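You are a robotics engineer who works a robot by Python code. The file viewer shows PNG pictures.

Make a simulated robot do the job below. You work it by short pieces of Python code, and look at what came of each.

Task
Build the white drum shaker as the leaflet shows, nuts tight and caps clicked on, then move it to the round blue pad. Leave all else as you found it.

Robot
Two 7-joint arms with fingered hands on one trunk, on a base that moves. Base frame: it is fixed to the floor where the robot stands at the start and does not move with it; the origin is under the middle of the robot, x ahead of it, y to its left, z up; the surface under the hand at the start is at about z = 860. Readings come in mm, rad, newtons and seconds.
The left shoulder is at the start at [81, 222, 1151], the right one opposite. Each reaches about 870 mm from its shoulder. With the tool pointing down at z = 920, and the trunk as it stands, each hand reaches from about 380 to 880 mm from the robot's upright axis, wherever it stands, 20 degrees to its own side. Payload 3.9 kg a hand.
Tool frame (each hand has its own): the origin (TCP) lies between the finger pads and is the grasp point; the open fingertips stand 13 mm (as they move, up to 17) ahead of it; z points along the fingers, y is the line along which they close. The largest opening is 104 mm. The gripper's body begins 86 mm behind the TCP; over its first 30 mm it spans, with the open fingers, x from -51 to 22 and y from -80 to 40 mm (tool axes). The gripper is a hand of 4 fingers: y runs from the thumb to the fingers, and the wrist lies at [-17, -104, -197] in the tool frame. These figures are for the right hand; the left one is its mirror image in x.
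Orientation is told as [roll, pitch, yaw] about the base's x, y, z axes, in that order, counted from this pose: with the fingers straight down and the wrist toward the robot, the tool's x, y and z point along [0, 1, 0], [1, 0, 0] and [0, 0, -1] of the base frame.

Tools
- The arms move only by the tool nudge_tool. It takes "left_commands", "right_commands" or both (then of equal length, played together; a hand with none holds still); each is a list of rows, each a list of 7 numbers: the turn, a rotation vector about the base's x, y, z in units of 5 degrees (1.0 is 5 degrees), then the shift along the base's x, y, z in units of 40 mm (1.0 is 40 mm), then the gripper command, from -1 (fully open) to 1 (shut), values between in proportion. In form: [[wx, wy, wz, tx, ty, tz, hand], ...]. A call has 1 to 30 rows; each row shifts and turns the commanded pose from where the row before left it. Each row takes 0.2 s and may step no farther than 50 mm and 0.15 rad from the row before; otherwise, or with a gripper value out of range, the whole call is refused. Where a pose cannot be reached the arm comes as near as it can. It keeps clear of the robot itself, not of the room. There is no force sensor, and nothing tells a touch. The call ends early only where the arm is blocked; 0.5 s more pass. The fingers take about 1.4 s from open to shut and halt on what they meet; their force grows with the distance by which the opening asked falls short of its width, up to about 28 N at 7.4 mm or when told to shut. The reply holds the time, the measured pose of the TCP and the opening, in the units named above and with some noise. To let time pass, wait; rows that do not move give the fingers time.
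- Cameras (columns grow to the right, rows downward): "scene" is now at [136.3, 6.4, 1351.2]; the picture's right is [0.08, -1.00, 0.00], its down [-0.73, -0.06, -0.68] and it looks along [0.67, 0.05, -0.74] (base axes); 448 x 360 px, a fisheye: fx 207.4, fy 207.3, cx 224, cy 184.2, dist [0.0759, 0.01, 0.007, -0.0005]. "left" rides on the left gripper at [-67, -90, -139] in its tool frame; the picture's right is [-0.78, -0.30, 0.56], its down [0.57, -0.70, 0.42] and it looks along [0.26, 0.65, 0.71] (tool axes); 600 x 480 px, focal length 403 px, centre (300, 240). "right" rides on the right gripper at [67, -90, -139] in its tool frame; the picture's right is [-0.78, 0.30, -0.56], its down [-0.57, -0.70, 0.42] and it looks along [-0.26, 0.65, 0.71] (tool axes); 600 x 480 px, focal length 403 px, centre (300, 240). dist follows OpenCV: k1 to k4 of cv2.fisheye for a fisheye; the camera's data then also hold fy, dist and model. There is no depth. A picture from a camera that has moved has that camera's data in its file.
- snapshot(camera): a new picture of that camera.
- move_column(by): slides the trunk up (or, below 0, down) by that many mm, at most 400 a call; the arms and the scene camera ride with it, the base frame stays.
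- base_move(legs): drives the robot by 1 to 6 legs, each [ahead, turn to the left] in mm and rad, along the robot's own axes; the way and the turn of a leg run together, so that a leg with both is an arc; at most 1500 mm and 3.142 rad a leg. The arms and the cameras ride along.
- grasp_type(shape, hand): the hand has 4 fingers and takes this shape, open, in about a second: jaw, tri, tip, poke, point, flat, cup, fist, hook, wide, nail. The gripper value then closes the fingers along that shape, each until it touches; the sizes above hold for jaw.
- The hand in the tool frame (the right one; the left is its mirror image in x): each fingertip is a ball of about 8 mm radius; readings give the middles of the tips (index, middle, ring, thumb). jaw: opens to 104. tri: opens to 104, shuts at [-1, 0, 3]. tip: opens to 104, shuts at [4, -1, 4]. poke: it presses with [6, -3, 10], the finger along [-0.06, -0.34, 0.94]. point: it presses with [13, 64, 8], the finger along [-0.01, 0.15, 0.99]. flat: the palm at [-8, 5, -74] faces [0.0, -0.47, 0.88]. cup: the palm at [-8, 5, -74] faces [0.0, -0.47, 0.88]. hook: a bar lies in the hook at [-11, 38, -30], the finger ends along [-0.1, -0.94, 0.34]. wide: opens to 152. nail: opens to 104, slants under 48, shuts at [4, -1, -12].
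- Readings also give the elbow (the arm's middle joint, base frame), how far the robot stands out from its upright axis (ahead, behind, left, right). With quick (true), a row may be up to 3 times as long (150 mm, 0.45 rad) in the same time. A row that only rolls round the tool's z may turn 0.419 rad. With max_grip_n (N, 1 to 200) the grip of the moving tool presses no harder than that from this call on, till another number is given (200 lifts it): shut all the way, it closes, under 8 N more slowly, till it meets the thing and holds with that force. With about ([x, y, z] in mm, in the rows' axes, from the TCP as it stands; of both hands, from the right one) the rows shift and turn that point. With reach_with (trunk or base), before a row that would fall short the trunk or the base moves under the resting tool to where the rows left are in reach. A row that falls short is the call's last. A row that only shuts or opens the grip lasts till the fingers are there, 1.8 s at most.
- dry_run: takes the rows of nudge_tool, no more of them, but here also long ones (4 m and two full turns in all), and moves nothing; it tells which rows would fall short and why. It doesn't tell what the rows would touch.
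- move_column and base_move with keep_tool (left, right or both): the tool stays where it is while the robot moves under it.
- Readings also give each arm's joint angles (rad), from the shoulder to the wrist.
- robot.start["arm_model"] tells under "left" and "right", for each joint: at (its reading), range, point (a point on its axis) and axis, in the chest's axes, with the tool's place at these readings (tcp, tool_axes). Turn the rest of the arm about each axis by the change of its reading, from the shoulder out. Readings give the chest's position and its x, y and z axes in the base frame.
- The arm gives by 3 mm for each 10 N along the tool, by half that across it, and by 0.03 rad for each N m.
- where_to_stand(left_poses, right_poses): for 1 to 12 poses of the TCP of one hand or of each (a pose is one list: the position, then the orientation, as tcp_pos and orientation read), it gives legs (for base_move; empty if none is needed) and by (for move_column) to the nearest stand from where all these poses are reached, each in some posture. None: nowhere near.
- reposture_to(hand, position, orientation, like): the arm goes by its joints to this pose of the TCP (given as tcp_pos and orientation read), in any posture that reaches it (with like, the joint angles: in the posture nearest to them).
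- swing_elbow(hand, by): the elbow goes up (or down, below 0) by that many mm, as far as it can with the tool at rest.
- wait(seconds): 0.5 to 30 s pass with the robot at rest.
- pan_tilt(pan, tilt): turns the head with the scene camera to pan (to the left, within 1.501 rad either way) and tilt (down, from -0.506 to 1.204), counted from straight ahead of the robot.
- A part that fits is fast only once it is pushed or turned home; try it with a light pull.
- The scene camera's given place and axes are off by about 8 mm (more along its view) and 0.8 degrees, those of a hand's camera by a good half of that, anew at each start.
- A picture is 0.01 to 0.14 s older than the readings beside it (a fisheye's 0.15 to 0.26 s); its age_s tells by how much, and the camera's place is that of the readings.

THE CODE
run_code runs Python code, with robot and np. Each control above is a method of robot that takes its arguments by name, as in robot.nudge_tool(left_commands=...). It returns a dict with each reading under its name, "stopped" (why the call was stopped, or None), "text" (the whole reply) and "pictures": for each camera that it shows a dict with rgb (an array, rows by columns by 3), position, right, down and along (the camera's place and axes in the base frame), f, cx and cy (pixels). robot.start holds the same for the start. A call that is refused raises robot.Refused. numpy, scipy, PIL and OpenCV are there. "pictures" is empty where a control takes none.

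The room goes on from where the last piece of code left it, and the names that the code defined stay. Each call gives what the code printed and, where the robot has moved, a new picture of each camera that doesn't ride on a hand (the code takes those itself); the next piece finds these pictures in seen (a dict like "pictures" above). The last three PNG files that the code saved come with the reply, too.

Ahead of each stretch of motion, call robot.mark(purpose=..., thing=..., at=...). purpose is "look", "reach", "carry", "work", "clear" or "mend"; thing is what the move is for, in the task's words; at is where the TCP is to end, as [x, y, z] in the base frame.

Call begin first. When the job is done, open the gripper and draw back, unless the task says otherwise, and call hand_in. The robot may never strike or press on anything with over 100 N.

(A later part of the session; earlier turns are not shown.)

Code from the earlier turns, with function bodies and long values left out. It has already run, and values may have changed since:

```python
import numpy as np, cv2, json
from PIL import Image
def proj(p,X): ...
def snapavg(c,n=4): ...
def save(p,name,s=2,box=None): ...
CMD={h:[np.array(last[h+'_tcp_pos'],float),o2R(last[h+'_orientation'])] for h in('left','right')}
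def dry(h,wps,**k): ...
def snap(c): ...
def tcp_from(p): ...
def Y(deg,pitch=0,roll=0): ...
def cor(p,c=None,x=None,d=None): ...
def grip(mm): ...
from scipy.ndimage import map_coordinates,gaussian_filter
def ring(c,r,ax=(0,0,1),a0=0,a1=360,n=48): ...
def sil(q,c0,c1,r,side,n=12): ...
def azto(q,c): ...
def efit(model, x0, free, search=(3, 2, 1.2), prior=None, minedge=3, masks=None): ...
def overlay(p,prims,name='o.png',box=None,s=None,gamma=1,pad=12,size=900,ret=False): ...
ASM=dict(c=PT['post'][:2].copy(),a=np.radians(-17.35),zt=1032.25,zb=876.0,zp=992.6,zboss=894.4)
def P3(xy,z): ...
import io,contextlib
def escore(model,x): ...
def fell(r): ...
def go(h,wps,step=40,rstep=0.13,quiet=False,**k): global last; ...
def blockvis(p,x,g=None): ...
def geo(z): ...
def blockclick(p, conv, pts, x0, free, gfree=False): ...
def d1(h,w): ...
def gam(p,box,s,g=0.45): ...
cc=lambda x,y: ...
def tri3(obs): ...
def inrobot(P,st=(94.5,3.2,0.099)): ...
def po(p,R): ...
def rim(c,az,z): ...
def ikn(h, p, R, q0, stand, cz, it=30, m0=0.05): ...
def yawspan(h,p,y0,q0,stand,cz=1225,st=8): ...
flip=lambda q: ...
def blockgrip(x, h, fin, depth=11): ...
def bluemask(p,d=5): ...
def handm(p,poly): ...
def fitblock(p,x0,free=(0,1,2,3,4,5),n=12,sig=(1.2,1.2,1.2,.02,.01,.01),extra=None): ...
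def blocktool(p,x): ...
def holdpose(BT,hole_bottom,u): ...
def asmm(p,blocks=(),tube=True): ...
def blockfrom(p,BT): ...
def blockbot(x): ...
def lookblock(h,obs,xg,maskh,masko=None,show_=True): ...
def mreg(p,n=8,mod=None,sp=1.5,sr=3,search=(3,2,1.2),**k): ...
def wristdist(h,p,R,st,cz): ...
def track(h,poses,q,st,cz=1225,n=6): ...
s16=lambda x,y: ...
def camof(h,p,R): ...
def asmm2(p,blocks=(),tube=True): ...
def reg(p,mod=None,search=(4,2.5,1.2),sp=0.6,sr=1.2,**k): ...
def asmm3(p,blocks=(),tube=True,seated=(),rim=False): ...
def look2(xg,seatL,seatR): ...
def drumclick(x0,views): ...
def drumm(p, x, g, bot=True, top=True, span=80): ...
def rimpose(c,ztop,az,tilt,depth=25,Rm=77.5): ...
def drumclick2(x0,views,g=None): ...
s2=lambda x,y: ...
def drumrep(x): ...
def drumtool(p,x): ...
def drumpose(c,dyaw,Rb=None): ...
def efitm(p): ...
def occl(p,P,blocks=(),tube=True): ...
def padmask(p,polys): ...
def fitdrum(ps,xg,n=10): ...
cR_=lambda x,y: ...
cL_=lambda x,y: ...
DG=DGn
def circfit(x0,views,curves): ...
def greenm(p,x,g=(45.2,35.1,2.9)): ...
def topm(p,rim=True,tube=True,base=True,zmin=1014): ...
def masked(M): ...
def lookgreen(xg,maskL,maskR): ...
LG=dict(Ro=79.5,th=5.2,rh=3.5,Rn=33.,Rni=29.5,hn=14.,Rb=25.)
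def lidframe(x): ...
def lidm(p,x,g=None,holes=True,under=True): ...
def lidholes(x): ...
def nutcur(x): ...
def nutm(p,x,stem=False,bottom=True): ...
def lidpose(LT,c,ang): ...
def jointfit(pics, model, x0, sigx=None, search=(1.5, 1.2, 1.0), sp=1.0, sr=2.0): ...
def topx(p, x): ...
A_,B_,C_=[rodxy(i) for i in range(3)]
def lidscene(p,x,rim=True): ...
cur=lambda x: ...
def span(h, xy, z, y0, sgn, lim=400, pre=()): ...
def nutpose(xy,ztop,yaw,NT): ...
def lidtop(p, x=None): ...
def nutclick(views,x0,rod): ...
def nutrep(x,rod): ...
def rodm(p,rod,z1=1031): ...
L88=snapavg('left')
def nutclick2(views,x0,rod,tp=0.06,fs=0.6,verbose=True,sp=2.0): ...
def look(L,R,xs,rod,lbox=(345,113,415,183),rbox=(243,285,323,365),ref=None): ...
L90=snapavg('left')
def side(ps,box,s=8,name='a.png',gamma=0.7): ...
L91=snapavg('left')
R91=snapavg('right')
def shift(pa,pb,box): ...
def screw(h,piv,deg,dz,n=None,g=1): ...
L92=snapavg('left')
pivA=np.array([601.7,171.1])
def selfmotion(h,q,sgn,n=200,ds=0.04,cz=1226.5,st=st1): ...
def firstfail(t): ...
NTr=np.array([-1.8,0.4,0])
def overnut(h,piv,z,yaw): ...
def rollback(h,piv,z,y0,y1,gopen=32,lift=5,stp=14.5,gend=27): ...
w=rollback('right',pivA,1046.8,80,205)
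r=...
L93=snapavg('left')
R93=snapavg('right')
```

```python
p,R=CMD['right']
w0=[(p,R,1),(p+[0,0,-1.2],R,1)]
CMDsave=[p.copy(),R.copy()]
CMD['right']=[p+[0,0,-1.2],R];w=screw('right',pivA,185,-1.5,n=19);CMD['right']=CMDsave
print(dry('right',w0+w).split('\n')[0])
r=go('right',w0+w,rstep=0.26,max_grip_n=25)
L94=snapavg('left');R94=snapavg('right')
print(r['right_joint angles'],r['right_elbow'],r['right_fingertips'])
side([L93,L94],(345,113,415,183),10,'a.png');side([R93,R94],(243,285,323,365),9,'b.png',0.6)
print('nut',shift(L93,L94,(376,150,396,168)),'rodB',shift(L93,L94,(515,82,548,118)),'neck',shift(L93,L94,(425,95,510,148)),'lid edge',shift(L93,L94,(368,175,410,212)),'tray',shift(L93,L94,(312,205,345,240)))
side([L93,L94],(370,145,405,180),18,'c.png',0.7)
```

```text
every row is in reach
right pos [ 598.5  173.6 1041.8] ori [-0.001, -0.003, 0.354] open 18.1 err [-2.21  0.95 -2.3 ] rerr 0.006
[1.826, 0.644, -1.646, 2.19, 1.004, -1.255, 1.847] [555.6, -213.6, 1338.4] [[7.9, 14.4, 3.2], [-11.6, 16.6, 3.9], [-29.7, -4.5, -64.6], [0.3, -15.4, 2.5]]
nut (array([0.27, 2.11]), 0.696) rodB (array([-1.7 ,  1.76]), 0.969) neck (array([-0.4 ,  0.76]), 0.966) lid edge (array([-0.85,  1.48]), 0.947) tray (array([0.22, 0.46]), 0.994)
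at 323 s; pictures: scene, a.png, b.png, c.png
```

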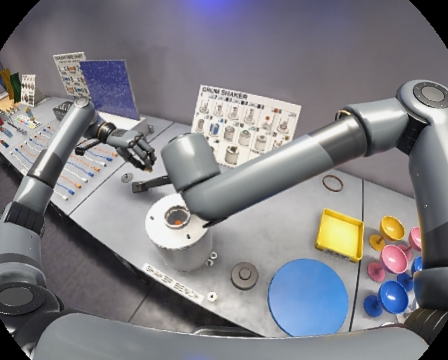

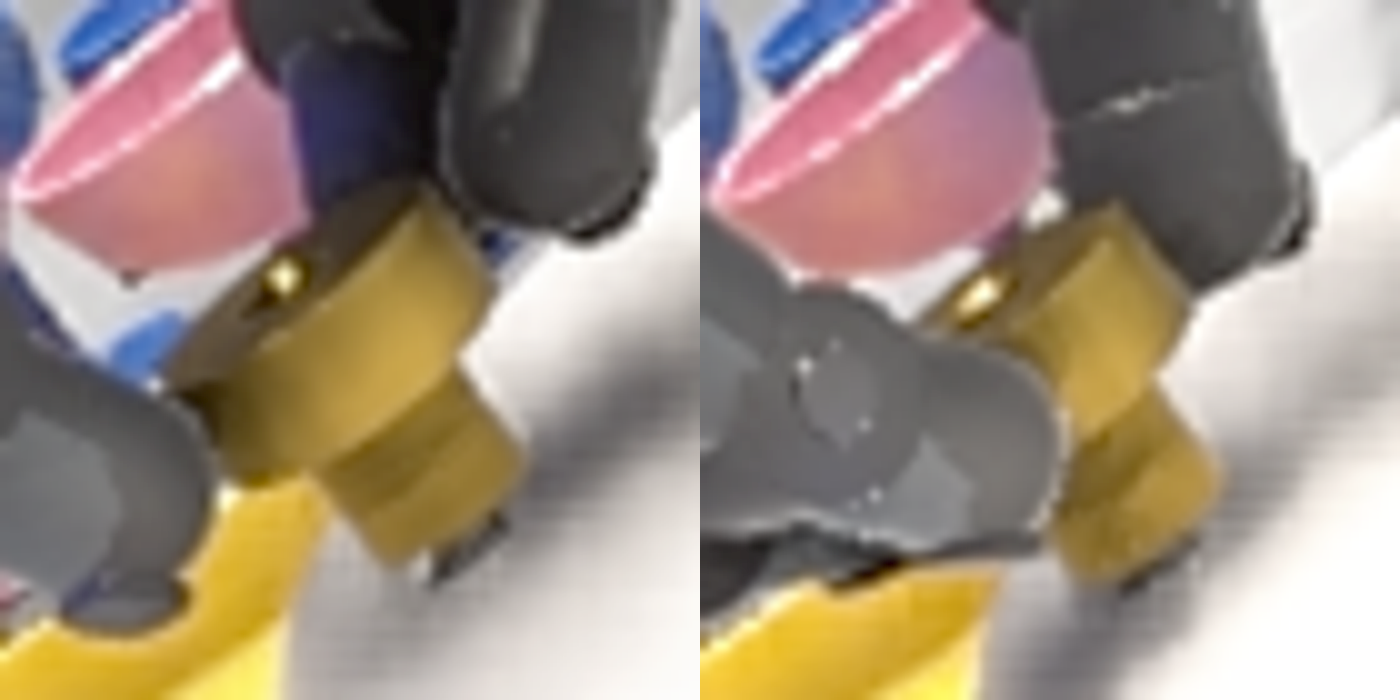

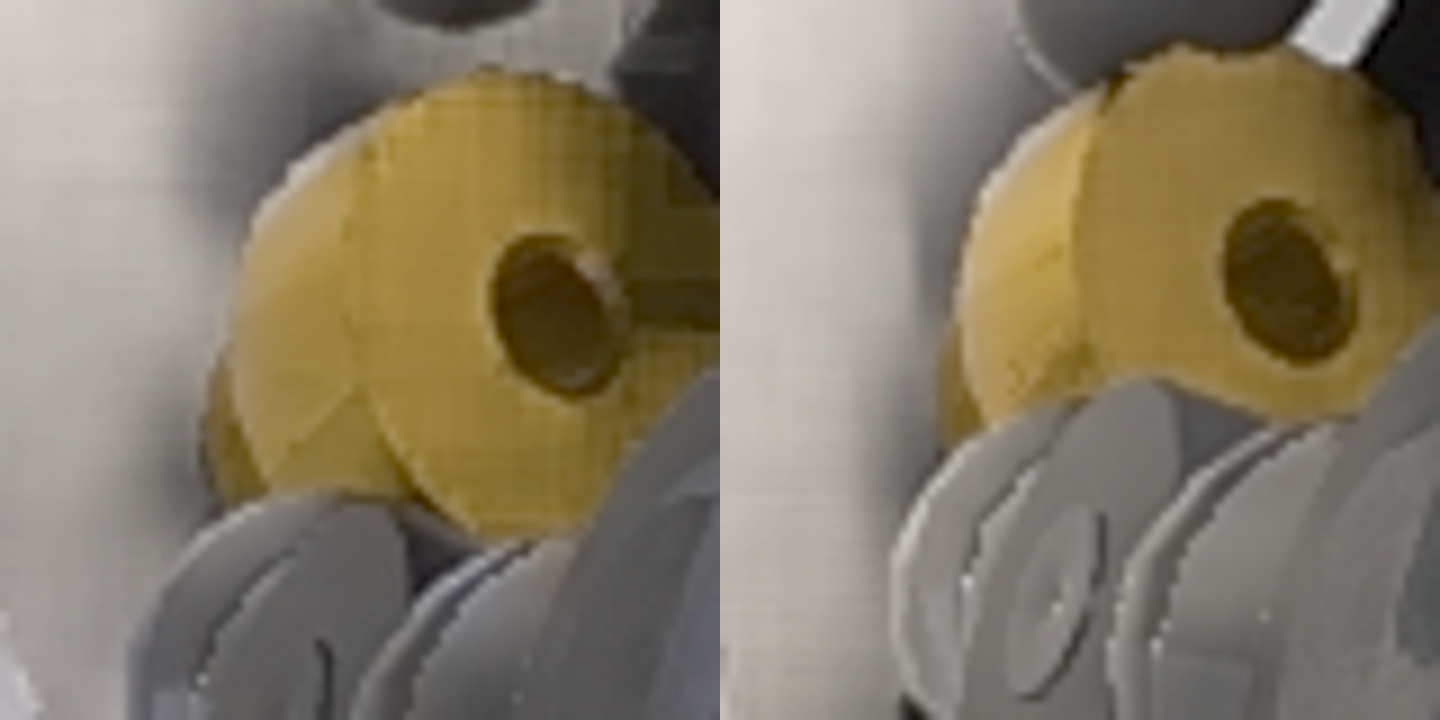

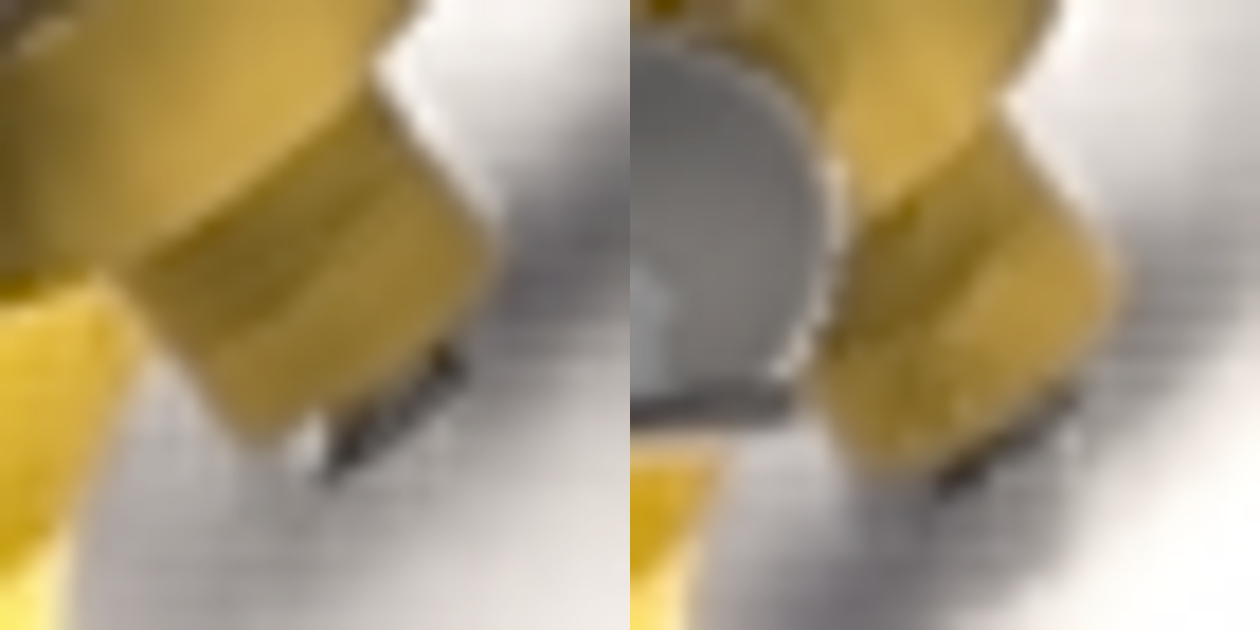

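```python
w=screw('right',pivA,88,-0.5,n=9)
print(dry('right',w).split('\n')[0])
p,R=w[-1][:2]
w+=[(p,R,grip(36)),(p+[0,0,9],R,grip(36))]
r=go('right',w,rstep=0.26,max_grip_n=25)
L95=snapavg('left');R95=snapavg('right')
print(r['right_joint angles'],r['right_elbow'],r['right_fingertips'])
side([L93,L95],(345,113,415,183),10,'a.png');save(R95,'b.png',1.5)
print('nut',shift(L93,L95,(376,150,396,168)),'rodB',shift(L93,L95,(515,82,548,118)),'neck',shift(L93,L95,(425,95,510,148)),'lid edge',shift(L93,L95,(368,175,410,212)),'tray',shift(L93,L95,(312,205,345,240)))
side([L93,L95],(370,145,405,180),18,'c.png',0.7)
```

```text
every row is in reach
right pos [ 604.1  171.5 1048.1] ori [-0.01, -0.004, -1.186] open 35.4 err [ 0.88 -0.65 -4.5 ] rerr 0.011
[2.124, 0.162, -1.695, 1.548, 1.974, -1.737, 2.909] [503.3, -63.0, 1375.8] [[8.9, 25.5, 3.7], [-11.8, 25.6, 4.0], [-30.4, -7.1, -53.5], [-0.1, -27.2, 2.9]]
nut (array([ 0.92, -0.37]), 0.716) rodB (array([-0.19,  0.37]), 0.824) neck (array([-0.68,  1.16]), 0.915) lid edge (array([-0.2 ,  0.23]), 0.909) tray (array([0.02, 0.13]), 0.999)
at 327 s; pictures: scene, a.png, b.png, c.png
```

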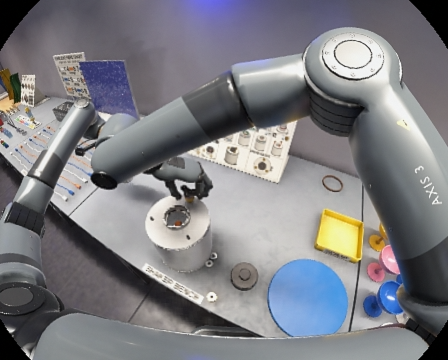

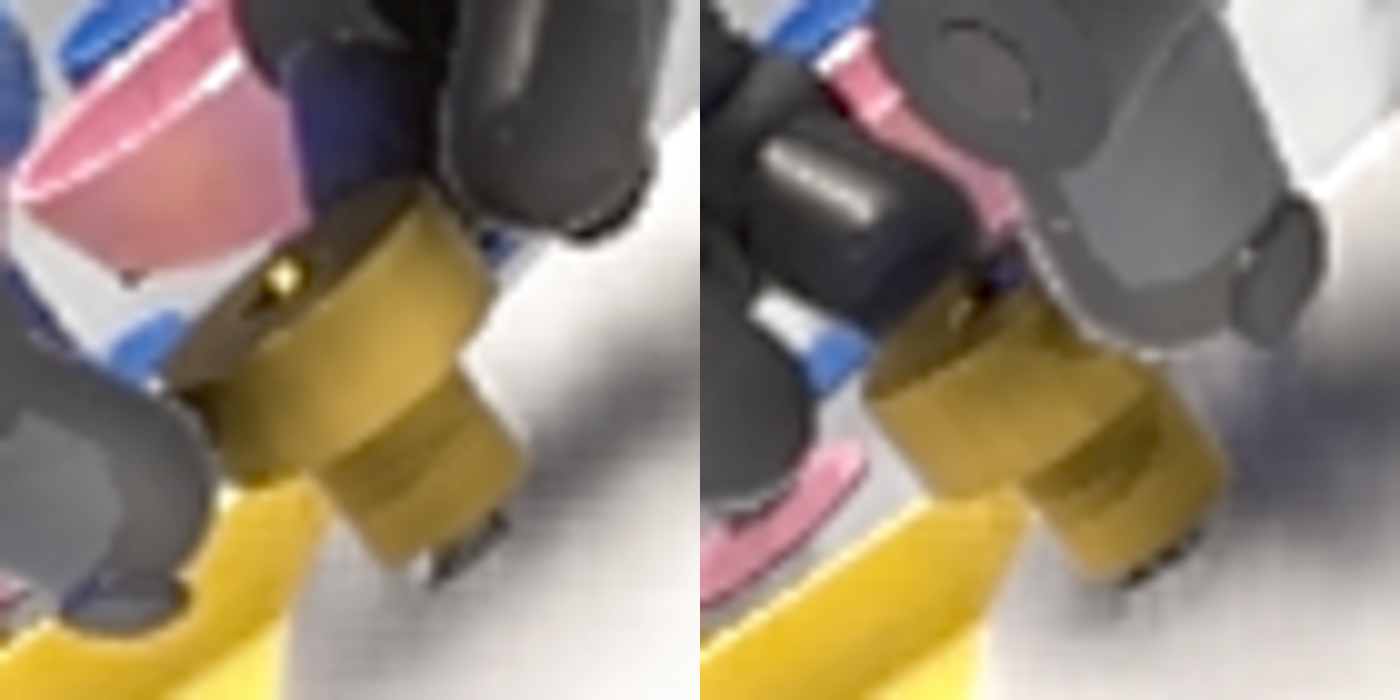

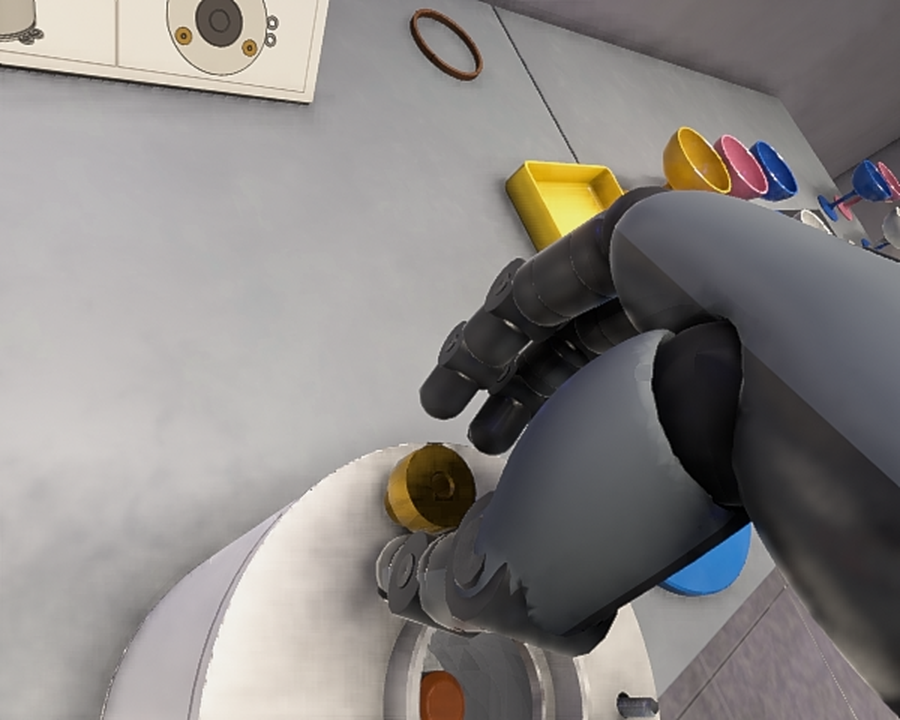

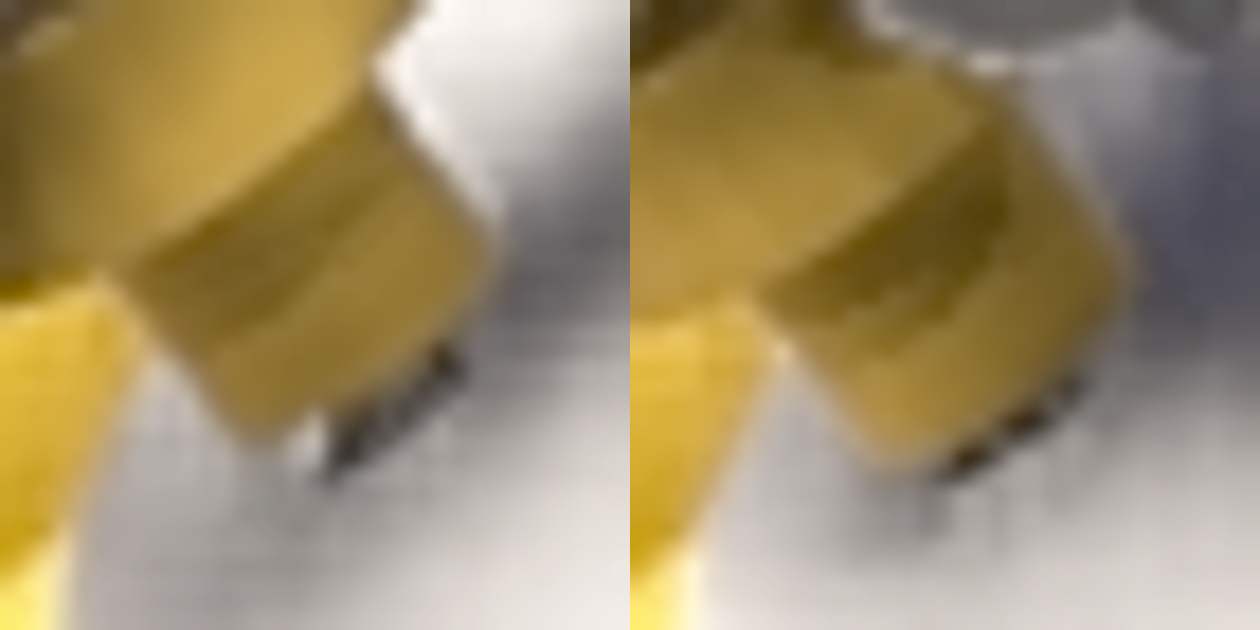

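```python
import matplotlib
def axprof(p,rod,u0=None,w=(-1.5,-.75,0,.75,1.5)):
    q=cor(p);zs=np.arange(1014,1030,0.1);c=np.array(q['position']);d=np.r_[c[:2]-rod,0];d/=np.linalg.norm(d);s=np.array([-d[1],d[0],0])
    I=np.mean([np.stack([map_coordinates(p['rgb'][...,k].astype(float),(proj(q,np.c_[np.tile(rod,(len(zs),1)),zs]+6.6*d+o*s)-0.5)[:,::-1].T,order=3) for k in range(3)],1) for o in w],0)
    return zs,I,np.degrees(np.arctan2(c[2]-1020,np.linalg.norm(c[:2]-rod)))
try:
    matplotlib.use('Agg');import matplotlib.pyplot as plt
    fig,ax=plt.subplots(2,1,figsize=(10,8))
    for n,L in dict(L90=L90,L91=L91,L92=L92,L93=L93,L94=L94,L95=L95).items():
        L['dp']=L88['dp'].copy();zs,I,el=axprof(L,A_);ax[0].plot(zs,I.mean(1),label=n);ax[1].plot(zs,(I[:,0]-I[:,2])/(I[:,0]+I[:,2]))
    ax[0].legend();[a.grid() for a in ax];fig.savefig('a.png');print(el)
except Exception as e:print(e)
```

```text
Traceback (most recent call last):
  File "code226", line 1, in <module>
    import matplotlib
ModuleNotFoundError: No module named 'matplotlib'
at 327 s; pictures: none, as the robot has not moved
```

```python
def axprof(p,rod,w=(-1.5,-.75,0,.75,1.5),zs=np.arange(1014,1030,0.1)):
    q=cor(p);c=np.array(q['position']);d=np.r_[c[:2]-rod,0];d/=np.linalg.norm(d);s=np.array([-d[1],d[0],0])
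    I=np.mean([np.stack([map_coordinates(p['rgb'][...,k].astype(float),(proj(q,np.c_[np.tile(rod,(len(zs),1)),zs]+6.6*d+o*s)-0.5)[:,::-1].T,order=3) for k in range(3)],1) for o in w],0)
    return zs,I,np.degrees(np.arctan2(c[2]-1020,np.linalg.norm(c[:2]-rod)))
def plot(curves,name='a.png',W=1200,H=500,ylim=(0,255)):
    a=np.full((H,W,3),255,np.uint8);cols=[(0,0,0),(255,0,0),(0,160,0),(0,0,255),(255,128,0),(160,0,160),(0,160,160),(128,128,128)]
    x0,x1=curves[0][1][0],curves[0][1][-1]
    for z in range(int(np.ceil(x0)),int(x1)+1):
        u=int((z-x0)/(x1-x0)*W);cv2.line(a,(u,0),(u,H),(220,220,220),1);cv2.putText(a,str(z%100),(u,H-5),0,0.5,(0,0,0))
    for i,(n,x,y) in enumerate(curves):
        cv2.polylines(a,[np.c_[(x-x0)/(x1-x0)*W,H-(y-ylim[0])/(ylim[1]-ylim[0])*H].astype(np.int32)],False,cols[i%8],1,cv2.LINE_AA);cv2.putText(a,n,(W-80,20+18*i),0,0.6,cols[i%8])
    return a
def profs(D,rod,name='a.png',**k):
    c1=[];c2=[]
    for n,L in D.items():
        zs,I,el=axprof(L,rod,**k);c1.append((n,zs,I.mean(1)));c2.append((n,zs,(I[:,0]-I[:,2])))
    Image.fromarray(np.vstack([plot(c1),plot(c2,ylim=(-20,130))])).save(name);print('elev',el)
D=dict(L90=L90,L91=L91,L92=L92,L93=L93,L94=L94,L95=L95)
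for L in D.values():L['dp']=L88['dp'].copy()
profs(D,A_)
```

```text
elev 17.766824200059776
at 327 s; pictures: a.png
```

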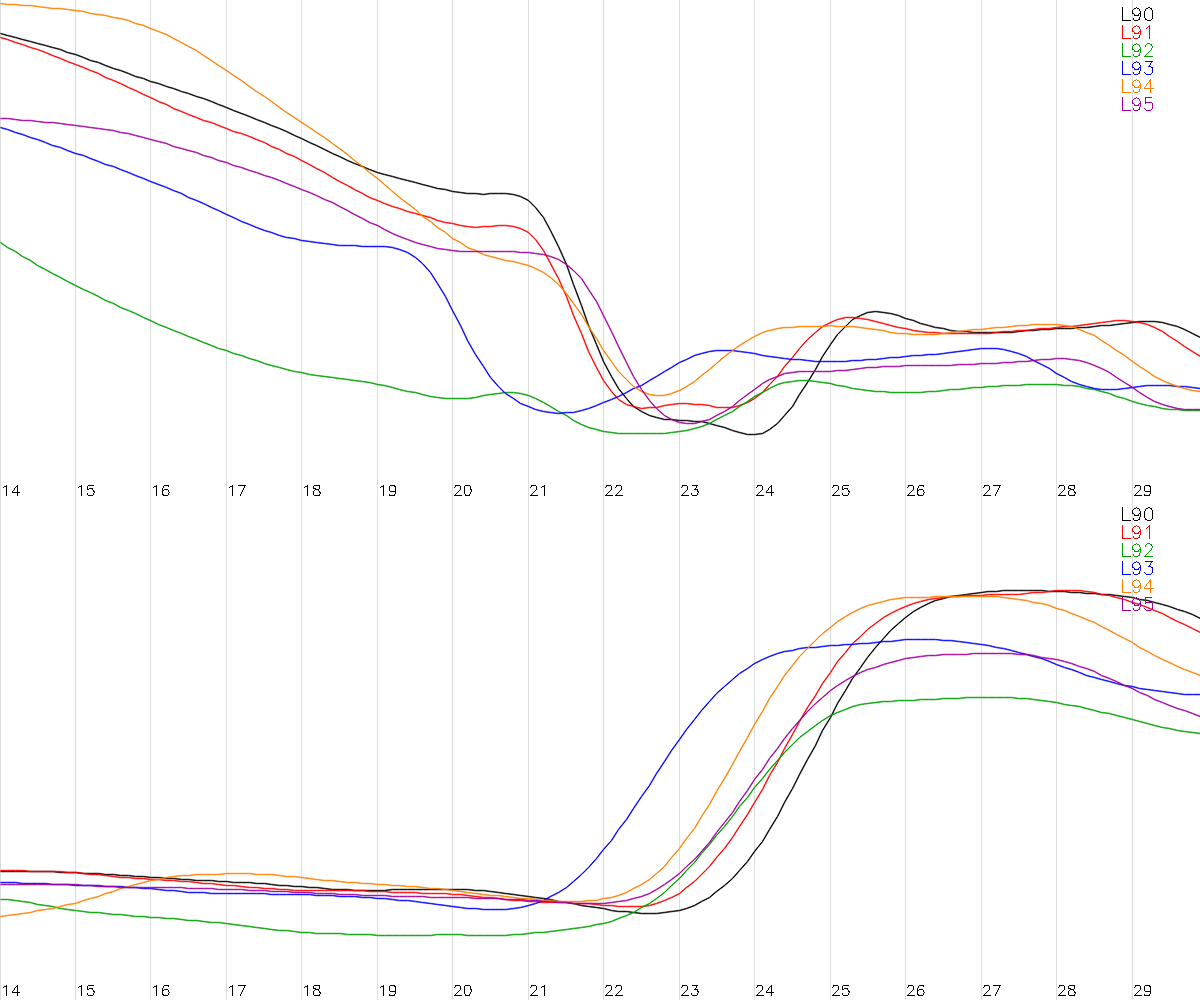

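```python
def backw(h,piv,z,y0,y1,lift=8,stp=20,gopen=36,gend=28):
    n=int(np.ceil(abs(y1-y0)/stp));w=[(*overnut(h,piv,z+lift,y0+(y1-y0)*i/n),grip(gopen)) for i in range(1,n+1)]
    w.append((*overnut(h,piv,z,y1),grip(gend)));return w
def fwdw(h,piv,z,y1,y0,stp=13,dz=-0.75,close=True):
    n=int(np.ceil(abs(y1-y0)/stp));w=[(*overnut(h,piv,z,y1),1)] if close else []
    return w+[(*overnut(h,piv,z+dz*i/n,y1+(y0-y1)*i/n),1) for i in range(1,n+1)]
def relw(h,piv,z,y0,lift=8,gopen=36):
    return [(*overnut(h,piv,z,y0),grip(gopen)),(*overnut(h,piv,z+lift,y0),grip(gopen))]
for y1 in (205,215,225,240):
    w=backw('right',pivA,1046,-68,y1,stp=23);nb=len(w);n=30-nb;ys=[y1-(y1+68)*(i+1)/n for i in range(n)]
    f=firstfail(dry('right',w+[overnut('right',pivA,1045,y) for y in ys],rstep=0.42));print(y1,nb,f and (f[0],ys[f[0]-nb-2],f[1]))
for R_,zt in((R93,1045),(R94,1044.4),(R95,1044.3)):print(tcp_from(R_)[0])
```

```text
205 13 None
215 14 None
225 14 (24, 60.1875, "(row 24: the arm would meet the robot's body; short by 1.0 mm and 0.20")
240 15 (25, 55.19999999999999, "(row 25: the arm would meet the robot's body; short by 1.0 mm and 0.34")
[ 604.77  169.24 1044.73]
[ 599.24  173.07 1042.81]
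[ 602.44  169.6  1049.73]
at 327 s; pictures: scene
```

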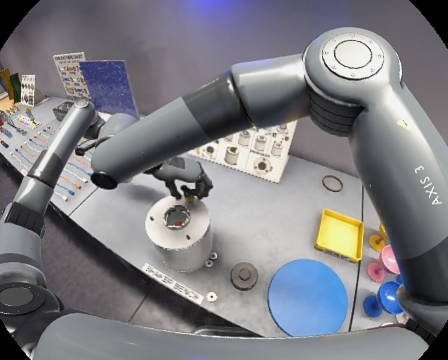

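```python
def stroke(h,piv,z,y0,y1,yend=None,rel=True,dz=-0.75,N=25,stp=13):
    yend=y0 if yend is None else yend
    r=go(h,backw(h,piv,z,y0,y1),rstep=0.41,max_grip_n=N)
    if fell(r):return r
    w=fwdw(h,piv,z,y1,yend,stp=stp,dz=dz)+(relw(h,piv,z+dz,yend) if rel else [])
    f=firstfail(dry(h,w,rstep=0.42))
    if f:print('would fail',f);return None
    return go(h,w,rstep=0.41,max_grip_n=N)
r=stroke('right',pivA,1046.3,-68,205)
L96=snapavg('left');R96=snapavg('right');L96['dp']=L88['dp'].copy()
print('rodB',shift(L95,L96,(515,82,548,118)),'neck',shift(L95,L96,(425,95,510,148)),'tray',shift(L95,L96,(312,205,345,240)))
side([L95,L96],(360,130,410,180),13,'a.png',0.7);side([R95,R96],(243,285,323,365),8,'b.png',0.6)
profs(dict(L95=L95,L96=L96),A_,'c.png')
```

```text
right pos [ 603.7  168.6 1042.7] ori [-0.004, -0.006, -2.701] open 29.0 err [ 0.88 -1.04 -3.6 ] rerr 0.008
right pos [ 603.7  171.1 1051.3] ori [-0.005, -0.001, -1.18] open 36.7 err [ 0.48 -1.05 -2.25] rerr 0.009
rodB (array([-9.06,  5.99]), 0.968) neck (array([-1.75,  1.08]), 0.952) tray (array([-0.06, -0.15]), 0.999)
elev 17.723354861216233
at 337 s; pictures: scene, a.png, b.png, c.png
```

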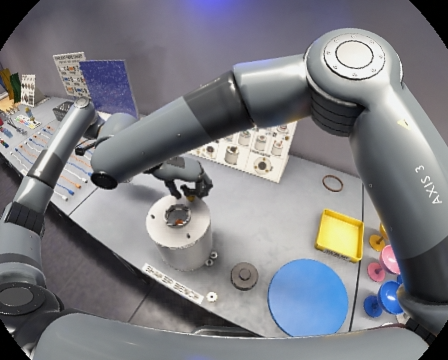

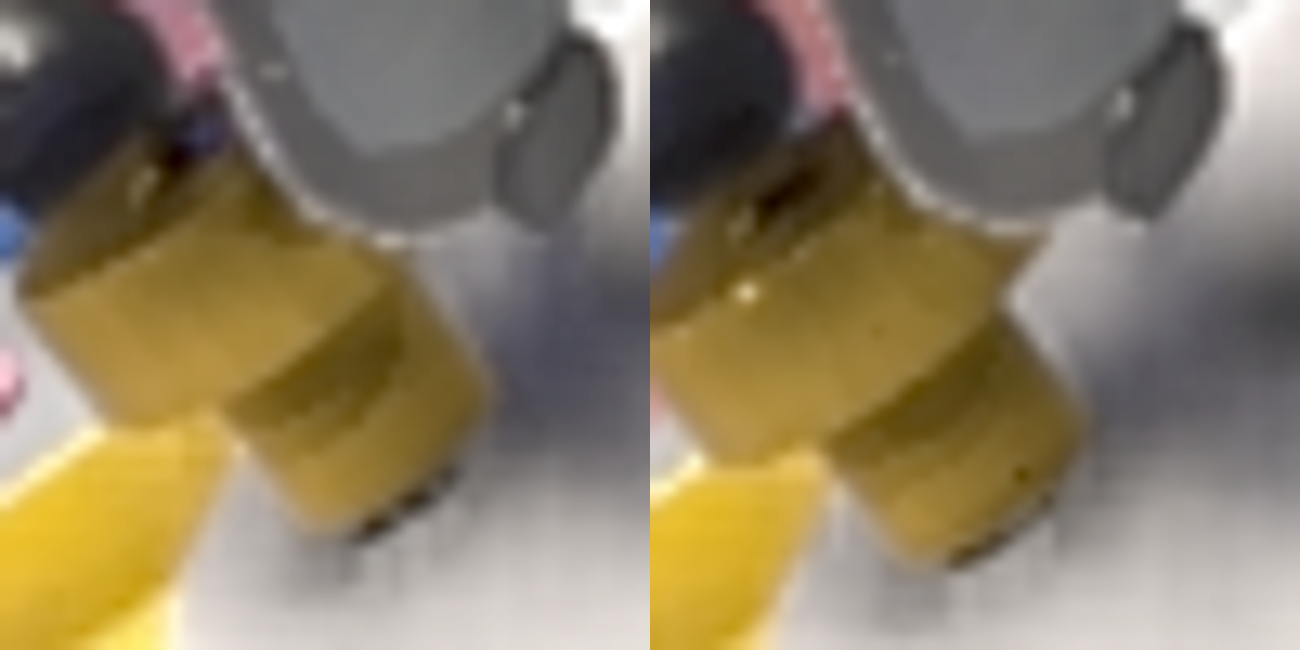

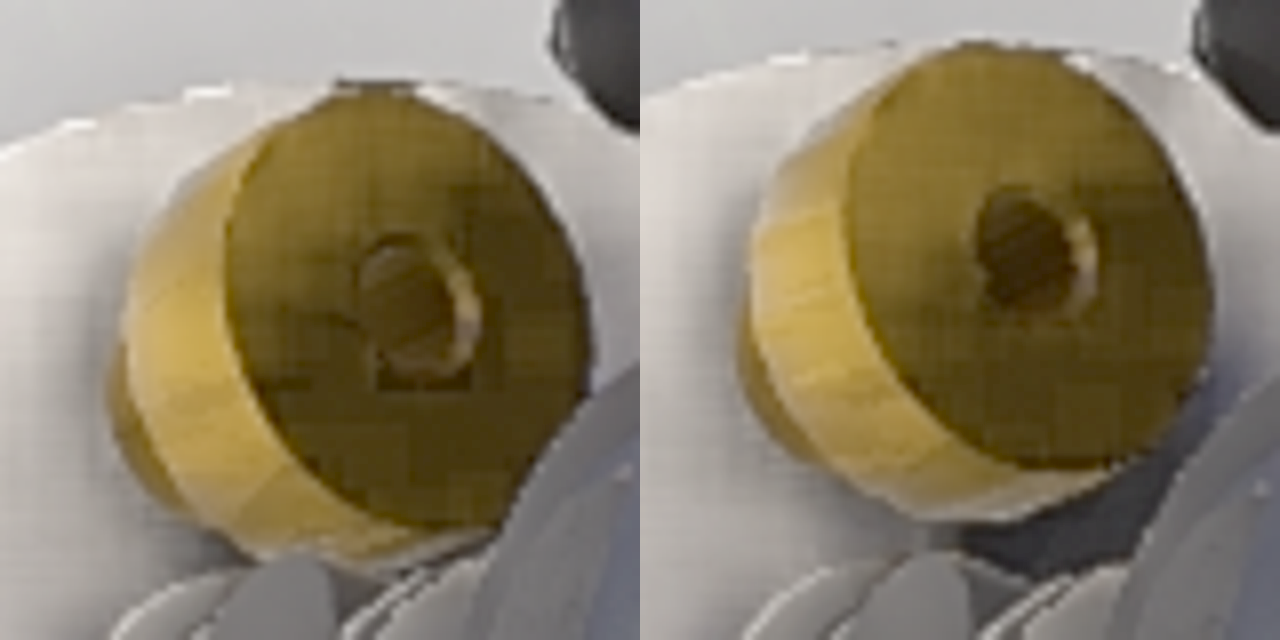

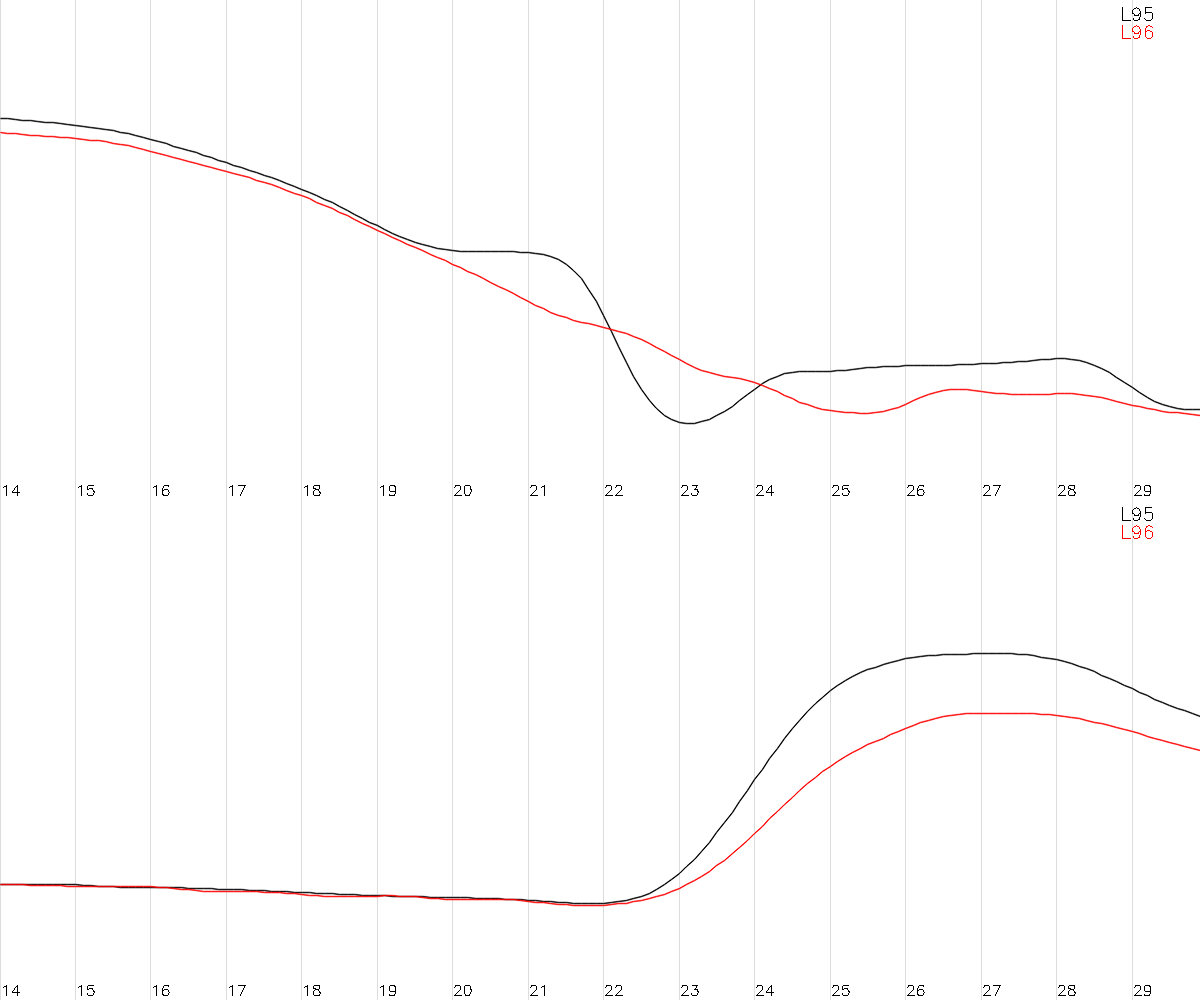

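```python
def rodsof(x): return [np.array(x[:2])+62*np.array([np.cos(x[2]+k*2*np.pi/3),np.sin(x[2]+k*2*np.pi/3)]) for k in range(3)]
def topm(p,x,nuts={},bare=(1,2),lo=(0.4,-0.15)):
    q=cor(p);c=np.array(x[:2]);lc=c+lo;az=azto(q,P3(c,0));zl=ASM['zlid'];o=[ring(P3(lc,zl),LG['Ro'],n=150)]
    o+=[sil(q,P3(c,880),P3(c,1005),DG[0],s,24) for s in(1,-1)]
    o+=[ring(P3(lc,zl+LG['hn']),LG['Rni'],a0=az+100,a1=az+260,n=30),ring(P3(lc,zl+LG['hn']),LG['Rn'],a0=az-70,a1=az+70,n=26),ring(P3(lc,zl),LG['Rn'],a0=az-70,a1=az+70,n=26)]
    rr=rodsof(x)
    for i in bare:o+=[sil(q,P3(rr[i],zl+1),P3(rr[i],1031),2.85,s,14) for s in(1,-1)]
    o=[(p,P,T) for P,T in o]
    for i,zt in nuts.items():o+=nutm(p,np.r_[rr[i],zt,0,0],stem=6)
    return o
xa0=np.r_[ASM['c'],ASM['a']]
print(rodsof(xa0),A_,B_,C_)
L96['dp']=L88['dp'].copy();R96['dp']=np.zeros(6)
xs=np.r_[ASM['c']+[1.5,0],ASM['a']-0.06]
overlay(L96,topm(L96,xs,{0:1043.3}),'a.png',box=(340,20,600,240),s=4);overlay(R96,topm(R96,xs,{0:1043.3}),'b.png',box=(60,270,480,480),s=3)
```

```text
[array([601.56, 171.39]), array([528.9 , 250.46]), array([496.75, 148.  ])] [601.56 171.39] [528.9  250.46] [496.75 148.  ]
a.png (340, 20, 600, 240) 4
b.png (60, 270, 480, 480) 3
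at 337 s; pictures: a.png, b.png
```

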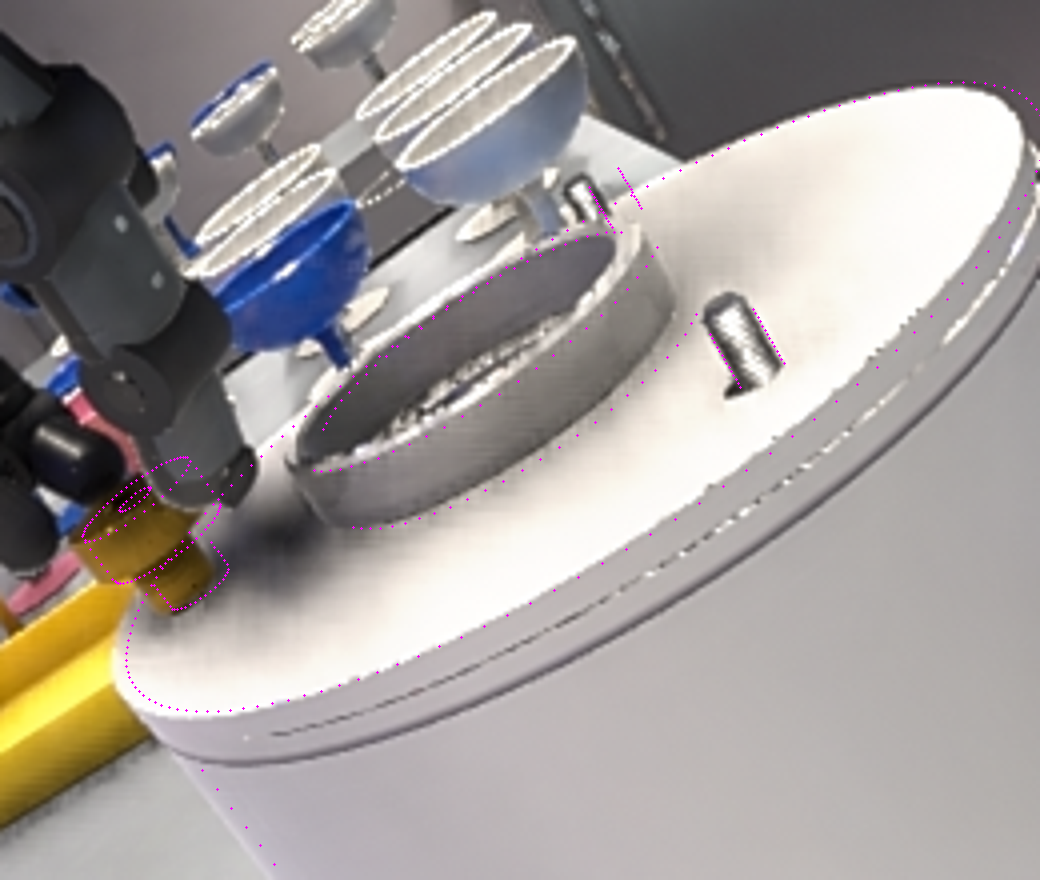

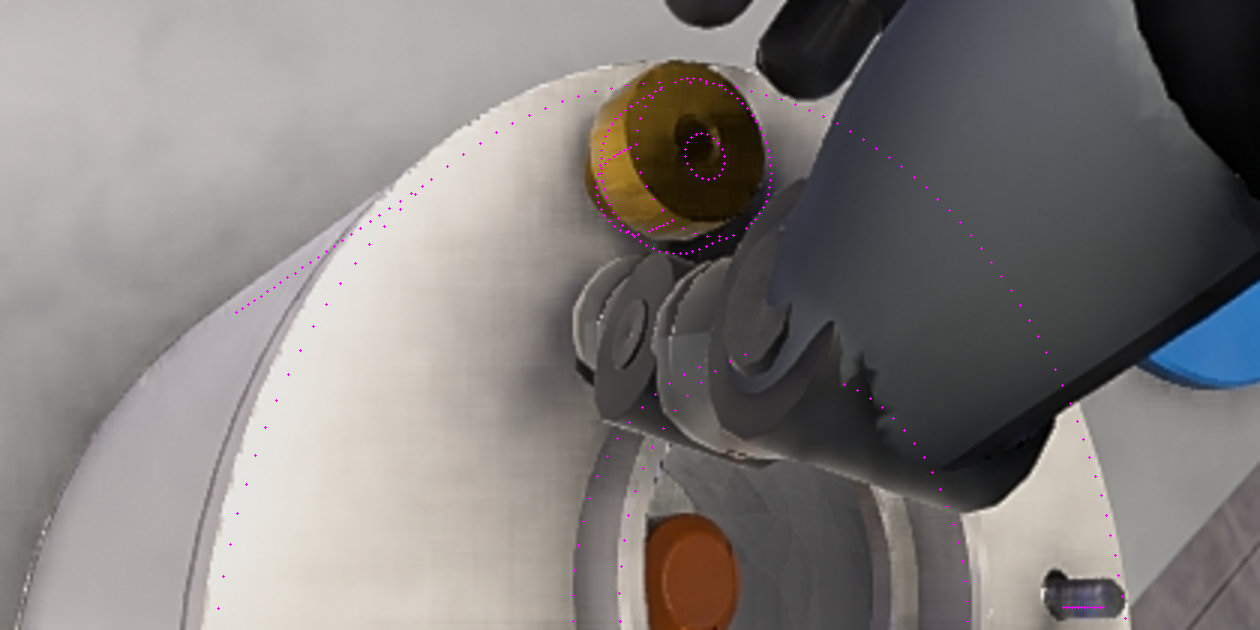

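```python
RH=[[(270,240),(300,205),(340,165),(410,120),(600,120),(600,330),(500,350),(420,420),(395,445),(330,425),(258,412),(247,380),(262,352),(312,350),(330,325),(325,300),(305,300),(305,280),(275,280)]]
handm(R96,RH);handm(R95,RH)
LH=[[(300,0),(380,0),(405,130),(400,150),(385,146),(370,145),(345,165),(300,160)]]
handm(L96,LH);handm(L95,LH)
def asmfit(pics,x0,nuts,bare,n=10,sig=(2.5,2.5,0.04)):
    rg=np.random.default_rng(0);out=[]
    model=lambda x:masked(sum([topm(p,x,nuts,bare) for p in pics],[]))
    model=lambda x:sum([topm(p,x,nuts,bare) for p in pics],[])
    for i in range(n):
        x=np.array(x0)+(rg.normal(size=3)*sig if i else 0)
        with contextlib.redirect_stdout(io.StringIO()):x=efit(model,x,[0,1,2],search=(4,2.5,1.5))
        out.append((escore(model,x),x))
    out.sort(key=lambda t:-t[0]);print([(round(s),x.round(2).tolist()) for s,x in out[:3]])
    x=jointfit(pics,lambda p,x:topm(p,x,nuts,bare),out[0][1],search=(2,1.5,1.0))
    print(x[:2],np.degrees(x[2]),rodsof(x));return x
xa96=asmfit([L96,R96],np.r_[ASM['c']+[4,0],ASM['a']-0.03],{0:1043.3},(1,2))
overlay(L96,topm(L96,xa96,{0:1043.3}),'a.png',box=(340,20,600,240),s=4);overlay(R96,topm(R96,xa96,{0:1043.3}),'b.png',box=(60,270,480,480),s=3)
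```

```text
(model, x0, free, sig, n=14, search=(3, 2, 1.2), prior=None)
[(9461, [545.89, 188.28, -0.34]), (9452, [545.88, 188.28, -0.34]), (9384, [545.69, 186.36, -0.31])]
  joint n 451 inl 342 [[0.8, 0.1, 0.8, -0.5, 1.6, 0.9], [-2.0, 1.0, 1.2, -0.3, -1.4, -0.5]]
[546.97 190.37] -18.882072320600994 [array([605.63, 170.3 ]), array([535.02, 251.2 ]), array([500.26, 149.6 ])]
a.png (340, 20, 600, 240) 4
b.png (60, 270, 480, 480) 3
at 337 s; pictures: a.png, b.png
```

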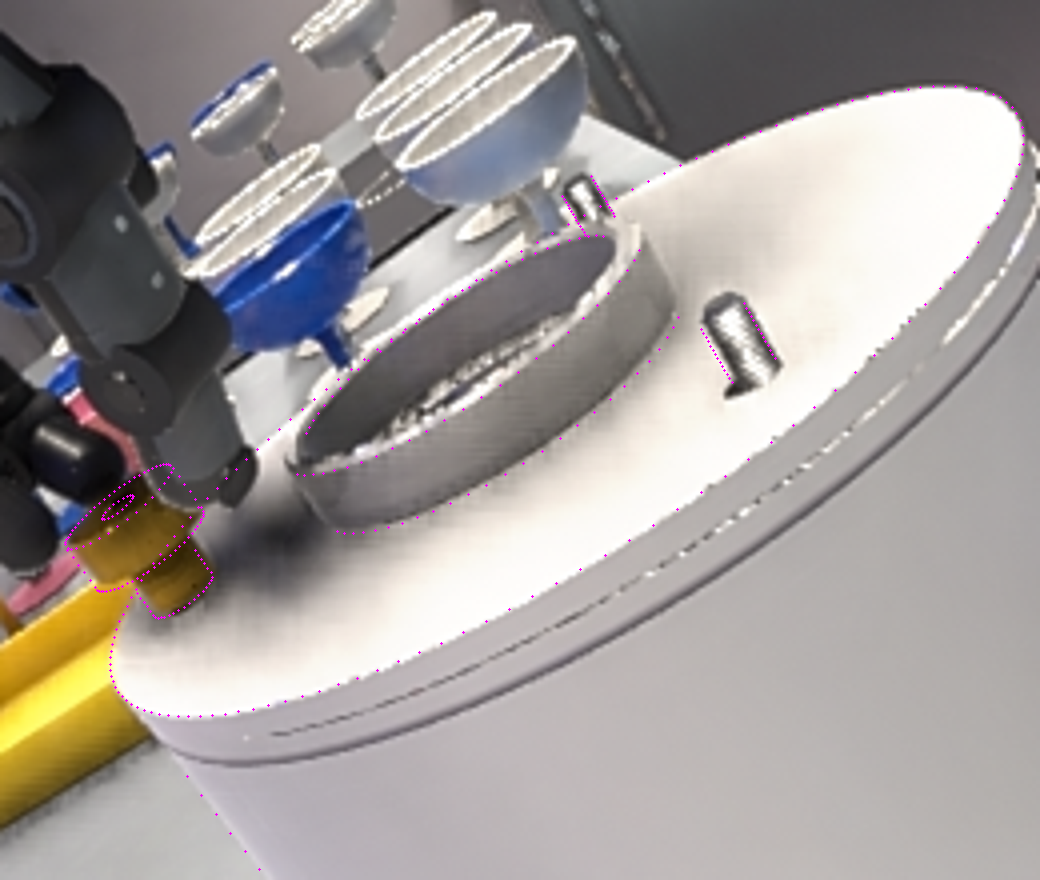

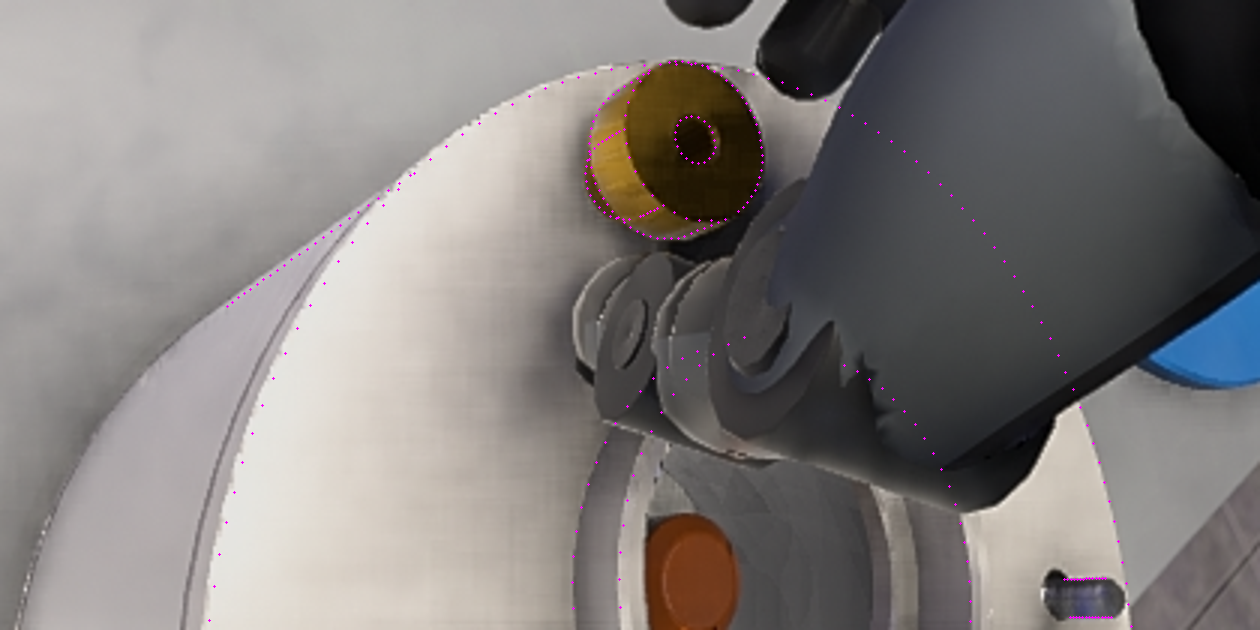

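```python
pivA=np.array([605.5,170.3])
w=backw('right',pivA,1045.6,-68,205,stp=17)
robot.mark(purpose='work',thing='brass thumb nut',at=[float(v) for v in w[-1][0]])
r=go('right',w,rstep=0.41,max_grip_n=25)
L97=snapavg('left');R97=snapavg('right');L97['dp']=L96['dp'].copy()
print('rodB',shift(L96,L97,(508,86,540,122)),'neck',shift(L96,L97,(425,95,510,148)),'tray',shift(L96,L97,(312,205,345,240)))
side([L93,L97],(345,113,415,183),10,'a.png');side([R93,R97],(243,285,323,365),9,'b.png',0.6)
side([L93,L96,L97],(367,147,402,182),14,'c.png',0.7)
print(shift(R93,R97,(292,308,316,332)),r['right_fingertips'])
```

```text
Traceback (most recent call last):
  File "code232", line 4, in <module>
    r=go('right',w,rstep=0.41,max_grip_n=25)
  File "code107", line 6, in go
    r=robot.nudge_tool(**{h+'_commands':rows[i:i+30]},**k);last=r
Refused: row 1 steps farther than a row can; nothing moved
at 337 s; pictures: scene
```

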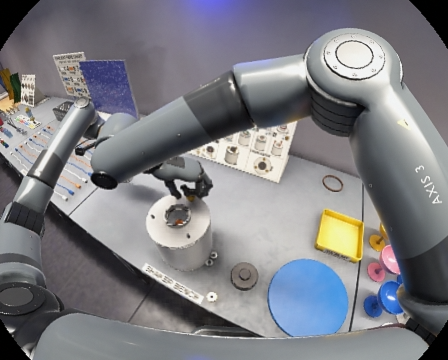

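```python
def backw(h,piv,z,y0,y1,lift=8,stp=17,gopen=36,gend=28):
    s=np.sign(y1-y0);ya=y0+8*s;n=int(np.ceil(abs(y1-8*s-ya)/stp))
    w=[(*overnut(h,piv,z+lift,ya+(y1-8*s-ya)*i/n),grip(gopen)) for i in range(0,n+1)]
    w.append((*overnut(h,piv,z+lift*0.6,y1),grip(gopen)))
    w.append((*overnut(h,piv,z,y1),grip(gend)));return w
w=backw('right',pivA,1045.6,-68,205,stp=17)
r=go('right',w,rstep=0.41,max_grip_n=25)
L97=snapavg('left');R97=snapavg('right');L97['dp']=L96['dp'].copy()
print('rodB',shift(L96,L97,(508,86,540,122)),'neck',shift(L96,L97,(425,95,510,148)),'tray',shift(L96,L97,(312,205,345,240)))
side([L93,L97],(345,113,415,183),10,'a.png');side([R93,R97],(243,285,323,365),9,'b.png',0.6)
side([L93,L96,L97],(367,147,402,182),14,'c.png',0.7)
print(shift(R93,R97,(292,308,316,332)),r['right_fingertips'])
```

```text
right pos [ 606.8  168.  1042.3] ori [-0.006, -0.006, -2.705] open 29.5 err [ 0.18 -0.84 -3.3 ] rerr 0.008
rodB (array([0.71, 0.07]), 0.841) neck (array([ 1.01, -0.97]), 0.904) tray (array([-0.03, -0.1 ]), 0.998)
(array([-2.13, -1.91]), 0.975) [[8.8, 19.9, 2.7], [-10.8, 21.7, 3.0], [-30.1, -6.7, -55.7], [-0.3, -20.4, 1.8]]
at 341 s; pictures: scene, a.png, b.png, c.png
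```

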